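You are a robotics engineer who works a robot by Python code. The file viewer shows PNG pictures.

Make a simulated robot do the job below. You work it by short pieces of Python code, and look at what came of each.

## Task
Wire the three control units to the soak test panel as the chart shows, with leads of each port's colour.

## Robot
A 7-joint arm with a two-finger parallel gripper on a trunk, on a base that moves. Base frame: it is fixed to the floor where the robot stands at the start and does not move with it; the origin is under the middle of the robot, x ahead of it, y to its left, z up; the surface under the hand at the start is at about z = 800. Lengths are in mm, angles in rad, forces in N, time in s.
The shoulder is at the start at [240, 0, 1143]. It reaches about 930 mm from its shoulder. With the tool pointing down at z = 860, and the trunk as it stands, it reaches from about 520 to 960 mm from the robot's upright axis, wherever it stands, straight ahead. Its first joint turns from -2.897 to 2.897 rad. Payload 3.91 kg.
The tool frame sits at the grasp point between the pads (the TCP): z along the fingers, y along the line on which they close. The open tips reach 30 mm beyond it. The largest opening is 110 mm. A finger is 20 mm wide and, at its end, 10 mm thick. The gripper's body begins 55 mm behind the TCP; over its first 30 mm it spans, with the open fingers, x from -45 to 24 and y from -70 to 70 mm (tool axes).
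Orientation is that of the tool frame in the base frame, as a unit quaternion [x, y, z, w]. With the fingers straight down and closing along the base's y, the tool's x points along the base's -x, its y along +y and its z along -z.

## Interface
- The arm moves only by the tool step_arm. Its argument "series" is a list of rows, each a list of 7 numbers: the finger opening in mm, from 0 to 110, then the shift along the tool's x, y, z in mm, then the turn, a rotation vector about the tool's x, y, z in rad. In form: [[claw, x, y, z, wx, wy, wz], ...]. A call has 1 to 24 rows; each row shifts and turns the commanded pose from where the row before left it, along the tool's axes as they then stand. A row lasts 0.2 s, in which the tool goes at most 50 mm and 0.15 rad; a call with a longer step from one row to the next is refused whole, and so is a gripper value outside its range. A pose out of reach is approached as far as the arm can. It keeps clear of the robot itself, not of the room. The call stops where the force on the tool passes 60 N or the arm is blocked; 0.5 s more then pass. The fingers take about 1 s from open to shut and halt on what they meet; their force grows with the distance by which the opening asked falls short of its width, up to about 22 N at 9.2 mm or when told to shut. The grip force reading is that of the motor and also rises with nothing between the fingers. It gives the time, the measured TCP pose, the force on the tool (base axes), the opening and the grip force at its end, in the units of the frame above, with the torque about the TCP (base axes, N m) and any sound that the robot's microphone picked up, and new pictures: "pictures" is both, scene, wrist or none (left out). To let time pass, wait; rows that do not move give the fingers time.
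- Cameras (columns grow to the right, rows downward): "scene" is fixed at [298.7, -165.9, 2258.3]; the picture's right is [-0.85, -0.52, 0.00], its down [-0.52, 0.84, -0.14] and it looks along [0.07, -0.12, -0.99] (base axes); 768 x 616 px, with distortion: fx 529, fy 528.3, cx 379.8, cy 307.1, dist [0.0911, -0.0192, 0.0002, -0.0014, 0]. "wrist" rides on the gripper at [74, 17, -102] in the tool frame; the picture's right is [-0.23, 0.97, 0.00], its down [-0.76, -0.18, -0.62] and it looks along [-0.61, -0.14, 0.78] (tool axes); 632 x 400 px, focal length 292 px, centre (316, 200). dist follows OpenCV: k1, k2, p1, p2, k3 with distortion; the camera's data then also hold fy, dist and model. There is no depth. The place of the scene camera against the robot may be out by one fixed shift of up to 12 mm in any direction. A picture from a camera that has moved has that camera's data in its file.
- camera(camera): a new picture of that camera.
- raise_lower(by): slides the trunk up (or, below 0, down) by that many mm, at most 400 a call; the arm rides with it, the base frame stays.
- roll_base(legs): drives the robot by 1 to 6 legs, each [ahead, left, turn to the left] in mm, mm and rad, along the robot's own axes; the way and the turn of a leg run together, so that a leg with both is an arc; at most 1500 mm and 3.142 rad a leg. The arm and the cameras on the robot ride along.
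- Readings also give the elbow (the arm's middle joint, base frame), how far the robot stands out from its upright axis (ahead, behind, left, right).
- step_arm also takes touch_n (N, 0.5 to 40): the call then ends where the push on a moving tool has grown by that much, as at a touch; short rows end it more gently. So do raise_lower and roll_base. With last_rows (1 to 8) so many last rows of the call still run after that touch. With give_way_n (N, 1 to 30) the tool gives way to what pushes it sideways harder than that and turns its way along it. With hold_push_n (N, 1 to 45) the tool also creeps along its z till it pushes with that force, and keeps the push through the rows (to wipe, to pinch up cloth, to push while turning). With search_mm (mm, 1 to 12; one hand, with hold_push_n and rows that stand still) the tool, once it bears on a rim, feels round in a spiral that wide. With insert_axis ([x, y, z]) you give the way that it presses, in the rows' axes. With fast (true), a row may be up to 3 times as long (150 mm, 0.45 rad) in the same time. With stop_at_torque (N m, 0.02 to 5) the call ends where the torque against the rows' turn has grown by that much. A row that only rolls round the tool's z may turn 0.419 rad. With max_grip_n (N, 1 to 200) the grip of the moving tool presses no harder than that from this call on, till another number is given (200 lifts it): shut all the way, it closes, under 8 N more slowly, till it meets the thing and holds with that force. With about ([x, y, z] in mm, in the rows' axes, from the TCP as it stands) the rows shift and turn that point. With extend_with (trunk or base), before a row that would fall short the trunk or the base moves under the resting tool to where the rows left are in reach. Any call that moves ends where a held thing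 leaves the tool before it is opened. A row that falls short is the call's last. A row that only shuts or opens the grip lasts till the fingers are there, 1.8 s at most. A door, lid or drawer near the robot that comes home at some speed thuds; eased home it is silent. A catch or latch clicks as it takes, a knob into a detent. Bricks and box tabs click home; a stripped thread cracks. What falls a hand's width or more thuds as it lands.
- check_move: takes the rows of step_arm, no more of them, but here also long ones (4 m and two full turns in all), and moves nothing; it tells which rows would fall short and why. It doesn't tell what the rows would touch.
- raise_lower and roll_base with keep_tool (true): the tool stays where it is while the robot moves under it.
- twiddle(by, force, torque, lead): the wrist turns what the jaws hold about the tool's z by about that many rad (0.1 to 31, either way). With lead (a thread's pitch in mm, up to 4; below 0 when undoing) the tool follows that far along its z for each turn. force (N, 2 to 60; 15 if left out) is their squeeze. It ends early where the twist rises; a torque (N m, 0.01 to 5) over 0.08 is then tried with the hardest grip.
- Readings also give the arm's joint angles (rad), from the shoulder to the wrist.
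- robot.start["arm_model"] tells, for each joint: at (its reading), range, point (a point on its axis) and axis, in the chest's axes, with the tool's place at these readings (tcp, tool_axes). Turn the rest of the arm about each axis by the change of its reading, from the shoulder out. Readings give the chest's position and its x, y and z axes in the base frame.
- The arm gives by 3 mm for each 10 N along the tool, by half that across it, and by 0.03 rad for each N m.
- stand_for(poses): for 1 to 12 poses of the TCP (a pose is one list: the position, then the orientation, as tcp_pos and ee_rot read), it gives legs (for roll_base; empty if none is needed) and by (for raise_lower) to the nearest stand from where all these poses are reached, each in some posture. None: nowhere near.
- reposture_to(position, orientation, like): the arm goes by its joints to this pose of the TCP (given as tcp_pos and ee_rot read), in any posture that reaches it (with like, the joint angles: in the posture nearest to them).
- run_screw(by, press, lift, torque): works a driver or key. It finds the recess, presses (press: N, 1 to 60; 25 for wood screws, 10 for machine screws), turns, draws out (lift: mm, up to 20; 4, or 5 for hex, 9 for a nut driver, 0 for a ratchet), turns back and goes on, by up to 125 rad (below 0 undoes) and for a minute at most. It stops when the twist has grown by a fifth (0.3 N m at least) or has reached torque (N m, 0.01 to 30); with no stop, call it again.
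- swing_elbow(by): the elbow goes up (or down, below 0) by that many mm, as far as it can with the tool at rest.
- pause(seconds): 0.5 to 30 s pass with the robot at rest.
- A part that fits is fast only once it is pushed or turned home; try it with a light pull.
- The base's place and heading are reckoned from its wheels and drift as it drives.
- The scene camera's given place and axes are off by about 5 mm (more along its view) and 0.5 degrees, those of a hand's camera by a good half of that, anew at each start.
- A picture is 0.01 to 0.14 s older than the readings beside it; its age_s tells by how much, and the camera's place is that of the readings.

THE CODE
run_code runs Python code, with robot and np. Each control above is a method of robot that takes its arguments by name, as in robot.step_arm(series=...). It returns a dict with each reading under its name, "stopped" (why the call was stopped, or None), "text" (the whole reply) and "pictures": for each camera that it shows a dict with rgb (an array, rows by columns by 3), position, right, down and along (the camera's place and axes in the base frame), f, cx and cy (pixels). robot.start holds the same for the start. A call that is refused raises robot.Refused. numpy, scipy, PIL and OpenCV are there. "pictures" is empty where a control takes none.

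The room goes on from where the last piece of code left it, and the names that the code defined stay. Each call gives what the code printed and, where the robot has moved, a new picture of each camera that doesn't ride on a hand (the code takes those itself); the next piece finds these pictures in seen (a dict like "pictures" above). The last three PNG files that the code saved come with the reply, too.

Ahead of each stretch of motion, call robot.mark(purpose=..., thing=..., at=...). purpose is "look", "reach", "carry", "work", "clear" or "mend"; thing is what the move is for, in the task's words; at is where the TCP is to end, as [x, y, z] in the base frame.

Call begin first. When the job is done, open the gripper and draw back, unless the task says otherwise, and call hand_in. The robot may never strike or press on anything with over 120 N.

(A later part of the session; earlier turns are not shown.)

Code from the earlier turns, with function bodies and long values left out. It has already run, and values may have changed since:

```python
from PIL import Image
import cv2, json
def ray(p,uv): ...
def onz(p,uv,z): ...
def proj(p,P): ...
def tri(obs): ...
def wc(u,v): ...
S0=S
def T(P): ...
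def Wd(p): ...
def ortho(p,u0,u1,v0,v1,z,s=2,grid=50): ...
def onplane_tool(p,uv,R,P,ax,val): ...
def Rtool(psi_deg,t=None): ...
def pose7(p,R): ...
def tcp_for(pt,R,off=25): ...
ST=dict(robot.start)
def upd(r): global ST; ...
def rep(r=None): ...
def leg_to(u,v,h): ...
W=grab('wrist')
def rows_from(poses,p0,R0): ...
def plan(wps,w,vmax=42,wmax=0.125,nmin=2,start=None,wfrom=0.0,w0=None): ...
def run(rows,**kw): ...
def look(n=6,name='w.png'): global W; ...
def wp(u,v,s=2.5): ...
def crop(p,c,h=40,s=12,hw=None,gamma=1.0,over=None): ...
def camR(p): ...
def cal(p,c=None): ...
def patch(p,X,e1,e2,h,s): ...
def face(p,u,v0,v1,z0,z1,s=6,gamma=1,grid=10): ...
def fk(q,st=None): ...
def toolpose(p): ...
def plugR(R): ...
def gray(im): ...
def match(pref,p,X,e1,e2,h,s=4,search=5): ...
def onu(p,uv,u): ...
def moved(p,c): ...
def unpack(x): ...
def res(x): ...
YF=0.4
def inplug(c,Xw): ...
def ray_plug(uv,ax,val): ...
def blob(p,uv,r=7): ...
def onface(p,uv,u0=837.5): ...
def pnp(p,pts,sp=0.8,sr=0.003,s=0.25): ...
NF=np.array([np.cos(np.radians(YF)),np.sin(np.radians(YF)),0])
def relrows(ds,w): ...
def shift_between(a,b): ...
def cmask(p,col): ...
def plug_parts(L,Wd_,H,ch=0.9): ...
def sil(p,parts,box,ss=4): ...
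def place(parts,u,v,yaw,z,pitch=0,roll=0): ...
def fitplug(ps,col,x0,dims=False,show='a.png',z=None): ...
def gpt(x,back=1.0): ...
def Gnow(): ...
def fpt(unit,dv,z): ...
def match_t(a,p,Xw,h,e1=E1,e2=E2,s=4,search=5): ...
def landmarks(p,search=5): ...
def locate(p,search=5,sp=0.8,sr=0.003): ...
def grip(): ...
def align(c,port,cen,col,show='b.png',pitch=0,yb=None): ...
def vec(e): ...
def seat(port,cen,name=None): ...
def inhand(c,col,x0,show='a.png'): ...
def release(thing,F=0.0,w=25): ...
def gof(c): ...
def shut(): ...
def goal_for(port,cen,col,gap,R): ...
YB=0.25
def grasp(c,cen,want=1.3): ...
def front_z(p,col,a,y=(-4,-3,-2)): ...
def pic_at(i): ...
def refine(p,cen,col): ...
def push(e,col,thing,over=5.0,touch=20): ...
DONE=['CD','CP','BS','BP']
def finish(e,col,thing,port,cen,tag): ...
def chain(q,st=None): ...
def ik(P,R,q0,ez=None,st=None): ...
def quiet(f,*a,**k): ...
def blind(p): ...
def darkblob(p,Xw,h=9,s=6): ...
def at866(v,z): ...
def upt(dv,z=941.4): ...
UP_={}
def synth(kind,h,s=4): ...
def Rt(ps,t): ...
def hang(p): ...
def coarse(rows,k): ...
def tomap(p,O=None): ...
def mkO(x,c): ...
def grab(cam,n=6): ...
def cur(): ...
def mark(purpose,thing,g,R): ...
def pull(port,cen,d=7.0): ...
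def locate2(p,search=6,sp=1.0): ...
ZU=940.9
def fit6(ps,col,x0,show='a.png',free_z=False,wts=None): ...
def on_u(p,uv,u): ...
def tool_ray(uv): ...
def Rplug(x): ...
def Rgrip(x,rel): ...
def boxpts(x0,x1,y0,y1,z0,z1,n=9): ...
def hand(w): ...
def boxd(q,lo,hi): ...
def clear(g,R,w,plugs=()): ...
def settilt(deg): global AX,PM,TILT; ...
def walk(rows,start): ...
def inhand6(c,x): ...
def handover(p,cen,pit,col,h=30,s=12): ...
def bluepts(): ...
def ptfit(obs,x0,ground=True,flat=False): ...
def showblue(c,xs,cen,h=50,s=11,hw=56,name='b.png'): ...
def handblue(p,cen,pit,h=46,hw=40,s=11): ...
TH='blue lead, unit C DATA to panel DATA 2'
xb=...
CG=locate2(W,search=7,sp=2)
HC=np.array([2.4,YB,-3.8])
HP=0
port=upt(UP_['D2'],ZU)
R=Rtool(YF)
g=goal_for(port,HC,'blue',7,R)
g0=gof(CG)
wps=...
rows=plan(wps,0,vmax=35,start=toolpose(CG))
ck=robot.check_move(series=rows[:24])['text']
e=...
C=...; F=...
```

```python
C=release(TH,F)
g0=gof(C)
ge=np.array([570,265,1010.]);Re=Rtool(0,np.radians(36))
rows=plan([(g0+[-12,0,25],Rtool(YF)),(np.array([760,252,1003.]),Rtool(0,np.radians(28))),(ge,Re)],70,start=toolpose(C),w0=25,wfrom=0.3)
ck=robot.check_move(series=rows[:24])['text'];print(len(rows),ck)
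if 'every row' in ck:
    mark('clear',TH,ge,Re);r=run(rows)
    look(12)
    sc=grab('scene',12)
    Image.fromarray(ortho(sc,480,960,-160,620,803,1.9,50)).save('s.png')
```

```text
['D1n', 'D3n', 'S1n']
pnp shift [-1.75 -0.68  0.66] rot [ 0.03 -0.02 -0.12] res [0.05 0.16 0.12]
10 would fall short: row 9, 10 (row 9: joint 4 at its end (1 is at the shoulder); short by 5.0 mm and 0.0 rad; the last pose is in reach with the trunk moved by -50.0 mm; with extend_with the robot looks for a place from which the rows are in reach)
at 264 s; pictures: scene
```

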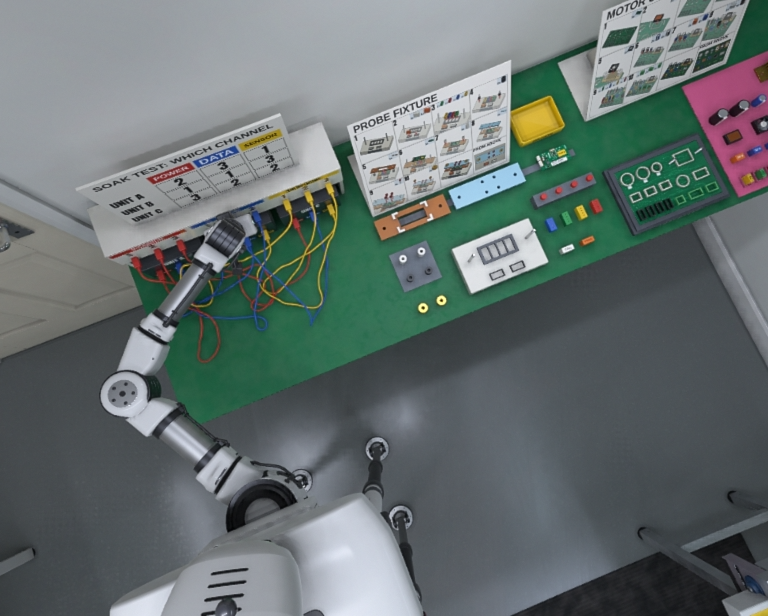

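```python
ge=np.array([615,265,1005.]);Re=Rtool(0,np.radians(34))
rows=plan([(g0+[-12,0,25],Rtool(YF)),(np.array([760,252,1000.]),Rtool(0,np.radians(28))),(ge,Re)],70,start=toolpose(C),w0=25,wfrom=0.3)
ck=robot.check_move(series=rows[:24])['text'];print(len(rows),ck)
if 'every row' in ck:
    mark('clear',TH,ge,Re);r=run(rows)
    look(12)
    sc=grab('scene',12)
    Image.fromarray(ortho(sc,480,960,-160,620,803,1.9,50)).save('s.png')
```

```text
8 every row is in reach
stopped: None | t 265.8 tcp(T) [ 602.37  264.8  1027.71] grip pt [ 616.16  264.79 1006.86] yaw 0.24 pitch 8.50 roll -0.16 F(T) [0.01 0.5  0.6 ] tq [0.03 0.03 0.  ] w 70.1 gf 0.0
   q [-1.0, 1.752, 1.438, 2.461, -1.201, -1.464, -1.524] elbow [ 418.96  630.17 1213.1 ]
    ["joints allow a turn about the tool's z of: [4.538, -1.745]"]
at 266 s; pictures: scene, w.png, s.png
```

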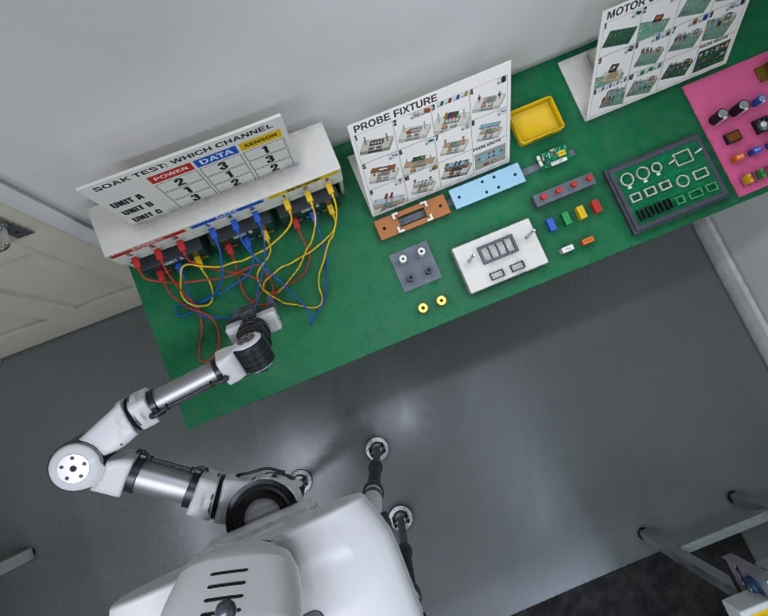

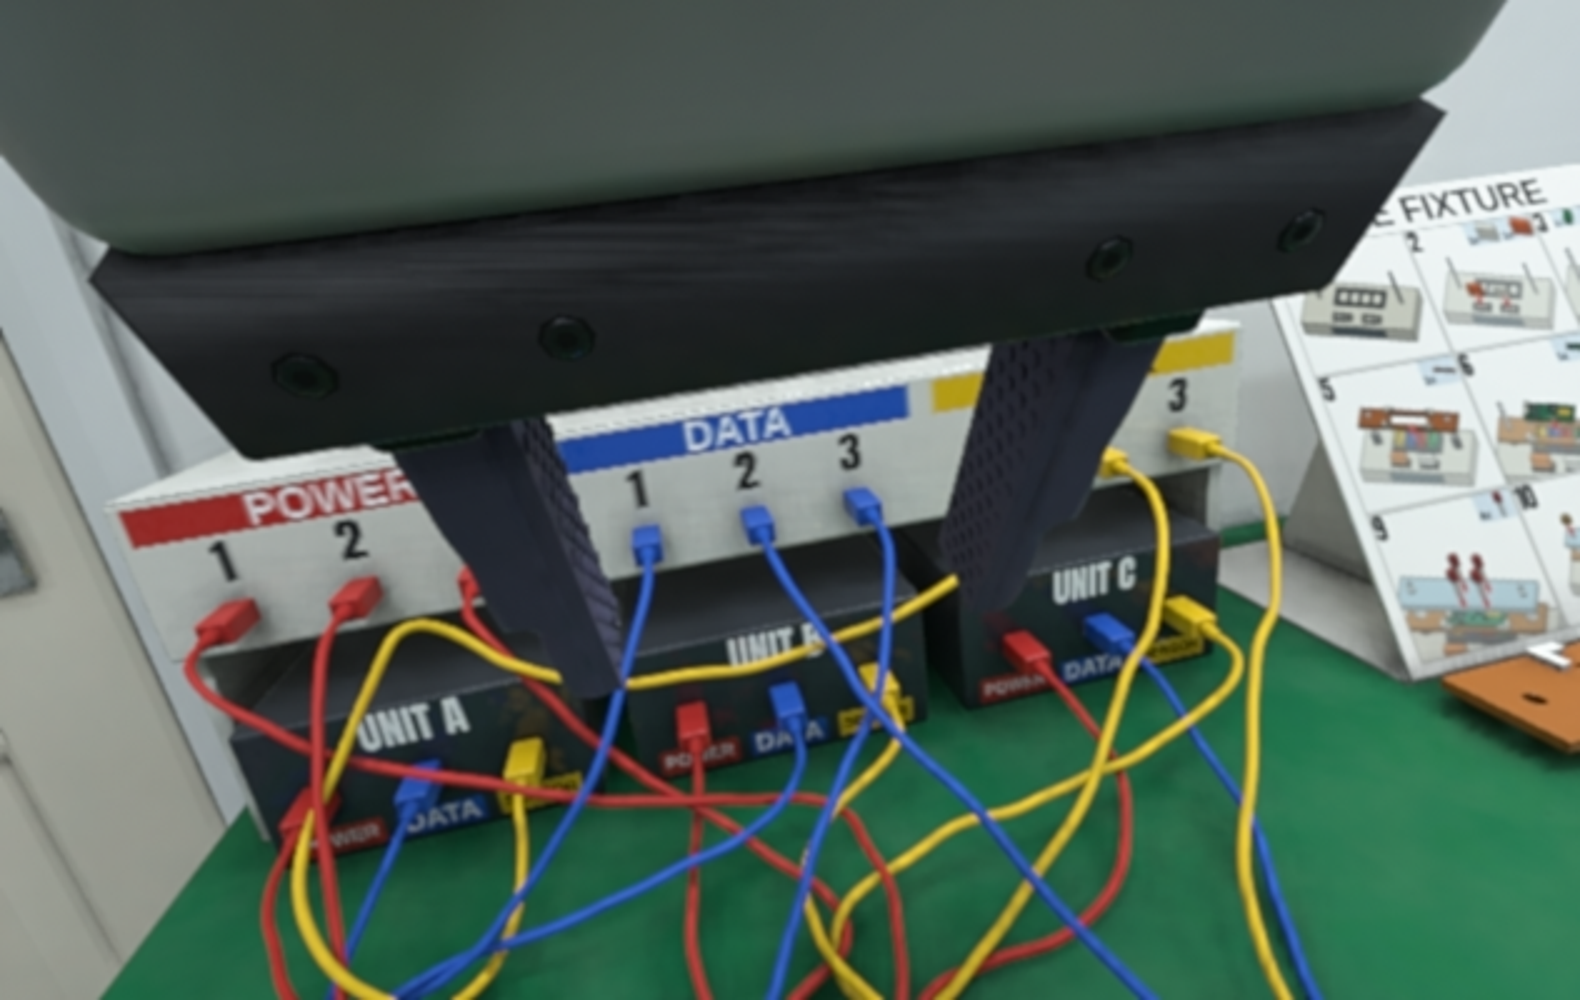

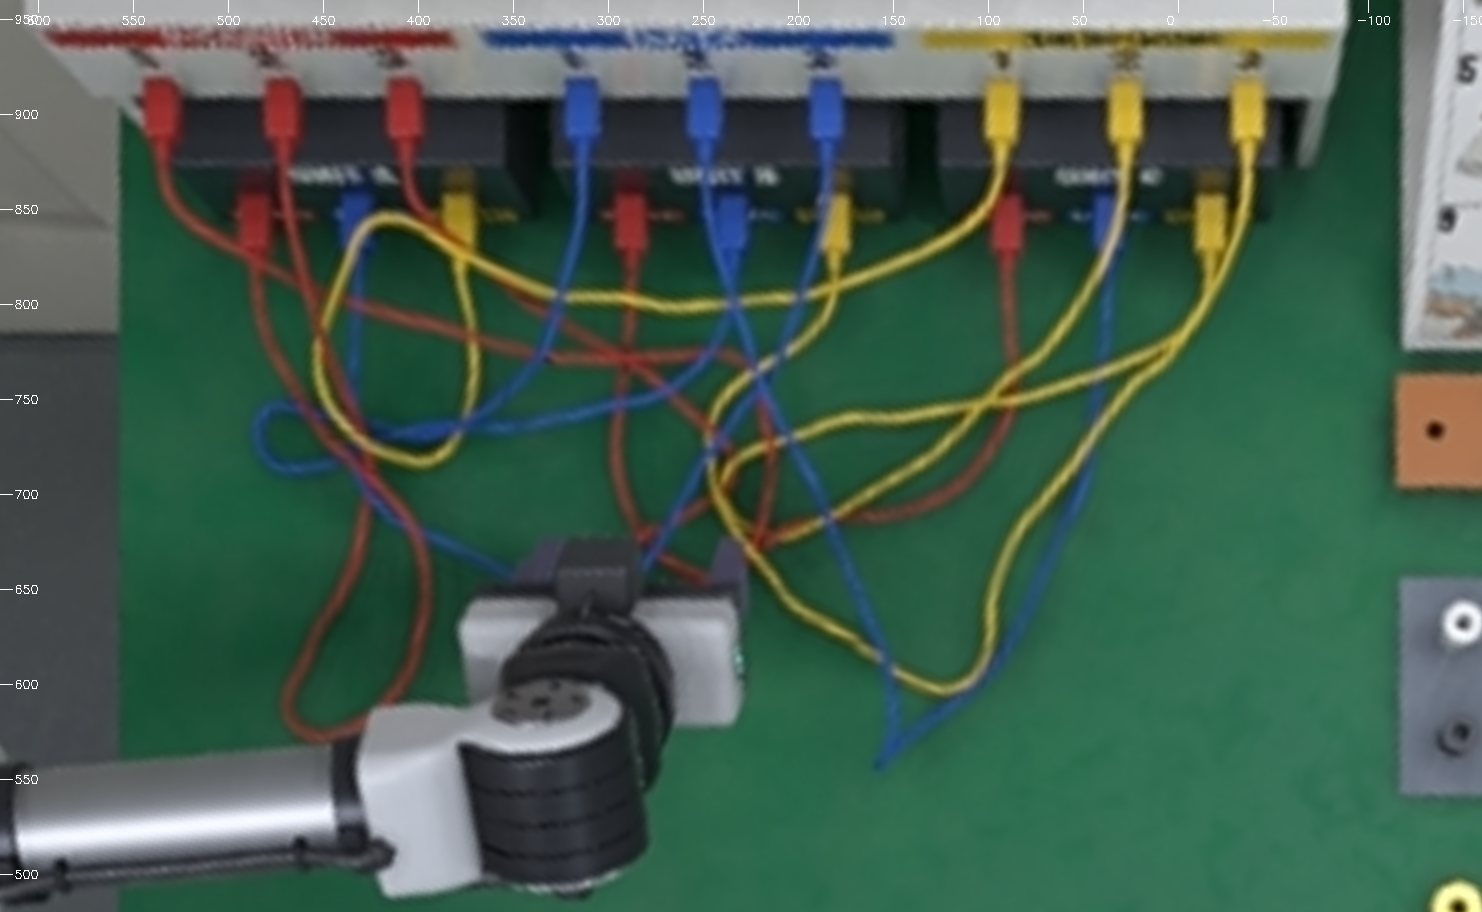

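```python
sc=grab('scene',16)
a=sc['rgb'];ch=Image.fromarray(a[105:235,70:310]).resize((1440,780),Image.BICUBIC).rotate(-20,Image.BICUBIC);ch.save('a.png')
g1=cv2.GaussianBlur(a.astype(float),(0,0),1);g0_=cv2.GaussianBlur(S0['rgb'].astype(float),(0,0),1)
g0_*=np.median(g1[:250,350:].reshape(-1,3),0)/np.median(g0_[:250,350:].reshape(-1,3),0)
d=np.clip(np.abs(g1-g0_).max(2)*4,0,255).astype(np.uint8)
Image.fromarray(np.hstack([S0['rgb'],np.stack([d]*3,2)])).save('s.png')
C=locate(W,6,2.5)
ports={k:upt(UP_[k],ZU) for k in UP_}
for i,n in enumerate('CBA'):
    for dv,k in((52,'P'),(0,'D'),(-52,'S')): ports[n+k]=fpt(i,dv,841.35)
ov=[]
for k,p_ in ports.items():
    t_=T(p_);e_=np.array([(13,-7,6),(13,7,6),(-13,7,6),(-13,-7,6),(13,-7,6),(-13,-7,6),(-13,-7,-6),(-13,7,-6),(-13,7,6)])
    ov.append((place([e_],t_[0]-13,t_[1],YF,t_[2])[0],(255,255,255)))
im,_=crop(C,wp(715,640),95,4,hw=228,gamma=0.8,over=ov);Image.fromarray(im).save('b.png')
```

```text
['A-17', 'P2n', 'D2n', 'P1n']
pnp shift [-0.71 -0.57  1.17] rot [ 0.07 -0.02 -0.01] res [0.05 0.14 0.03 0.11]
at 266 s; pictures: a.png, s.png, b.png
```

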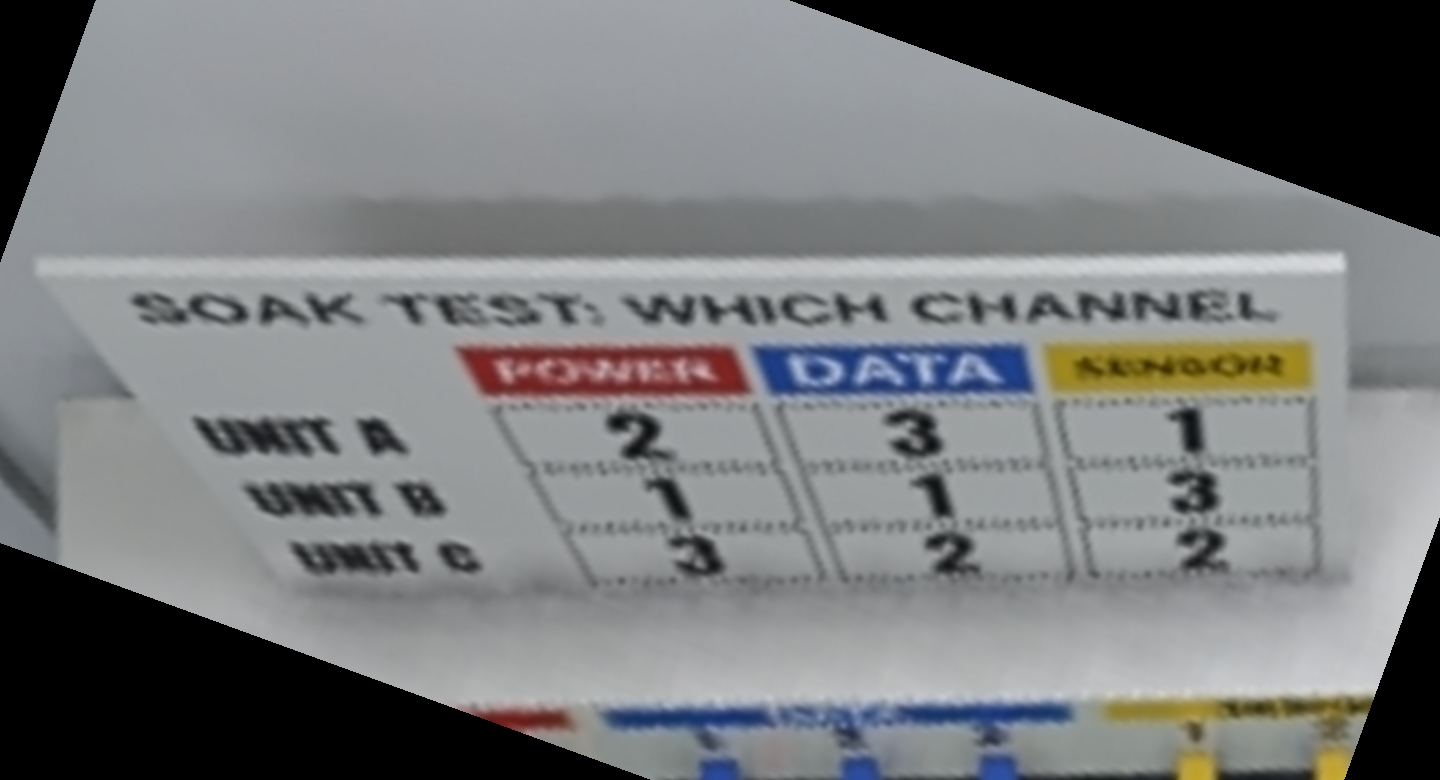

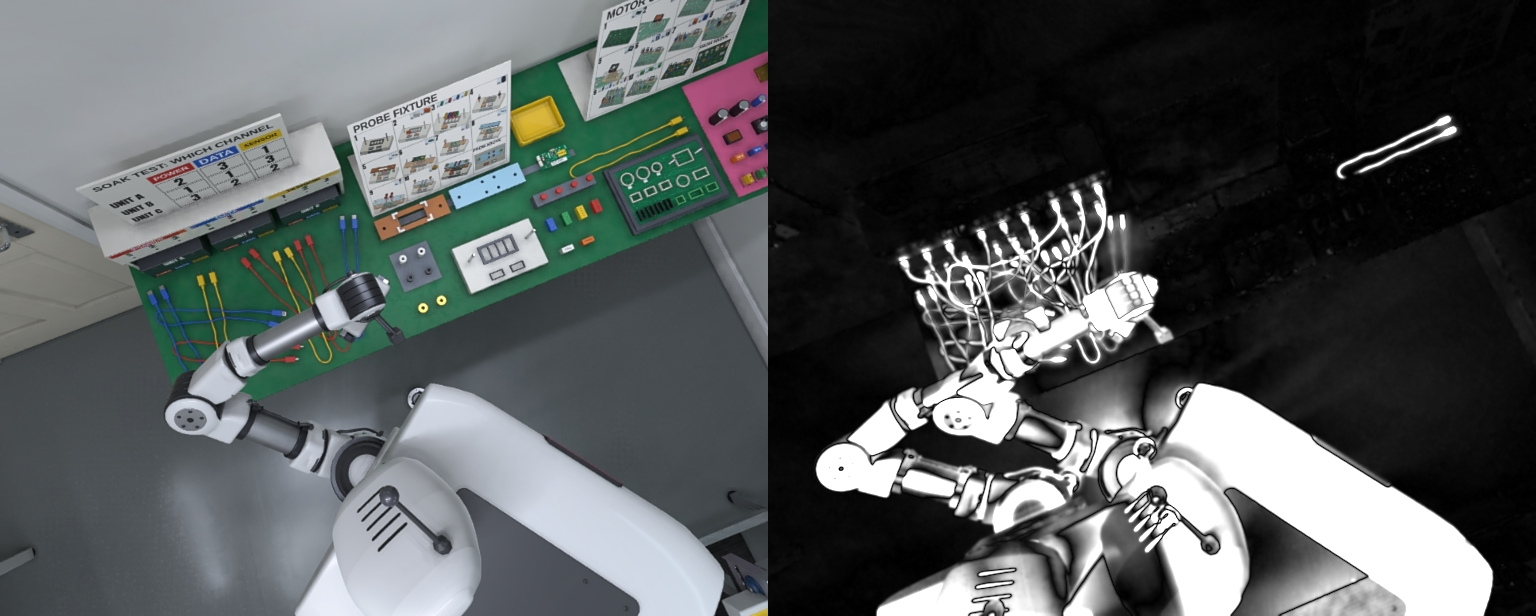

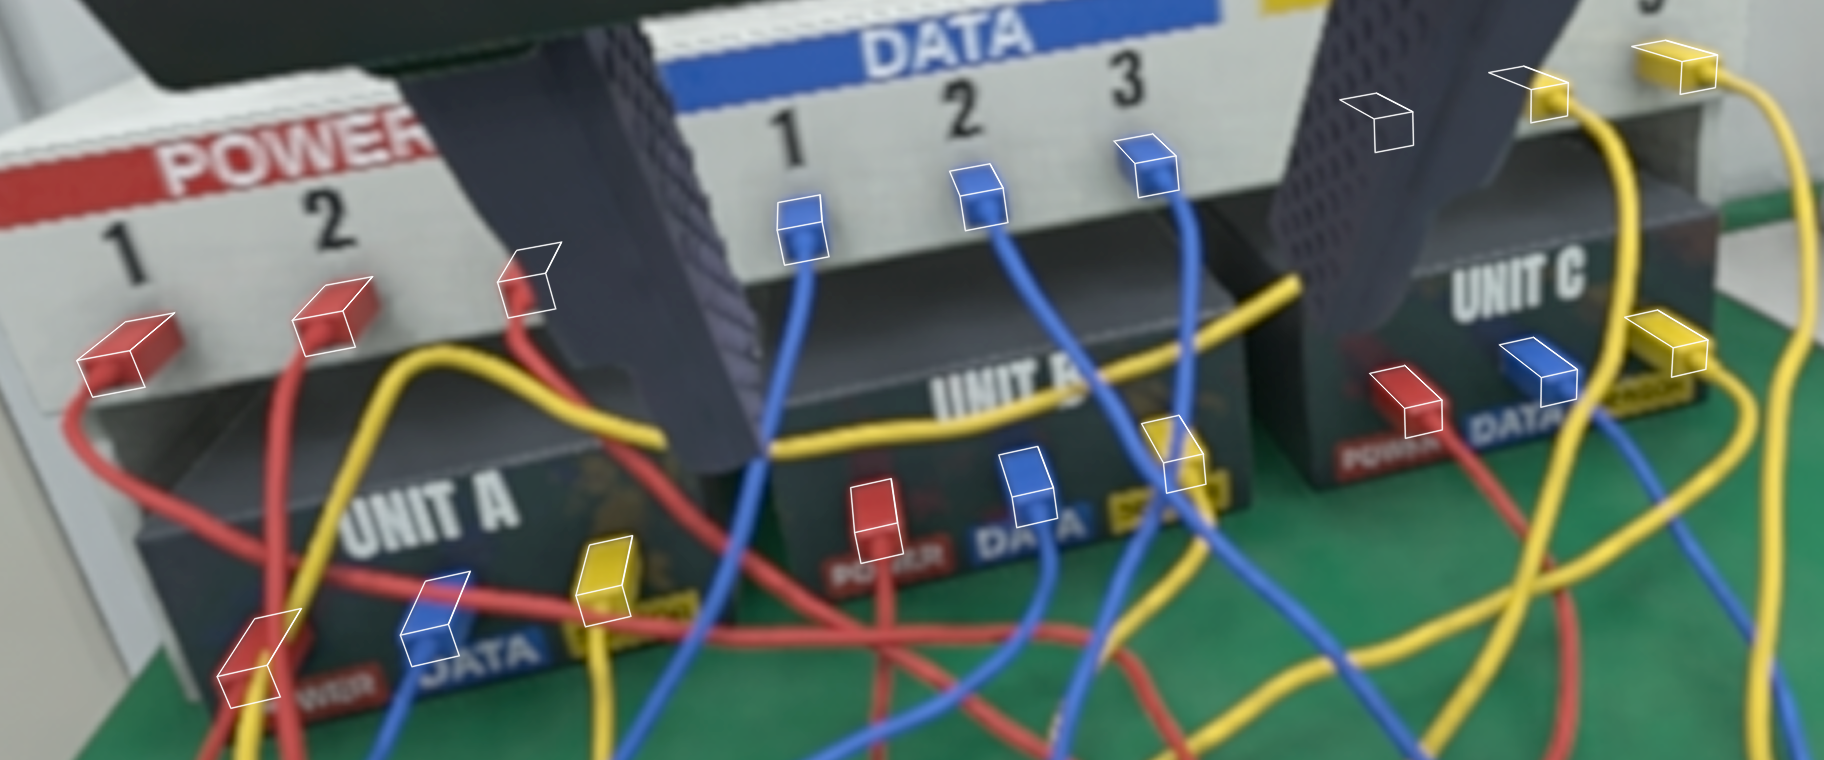

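Request:
hand_in()

```text
Handed in.
```

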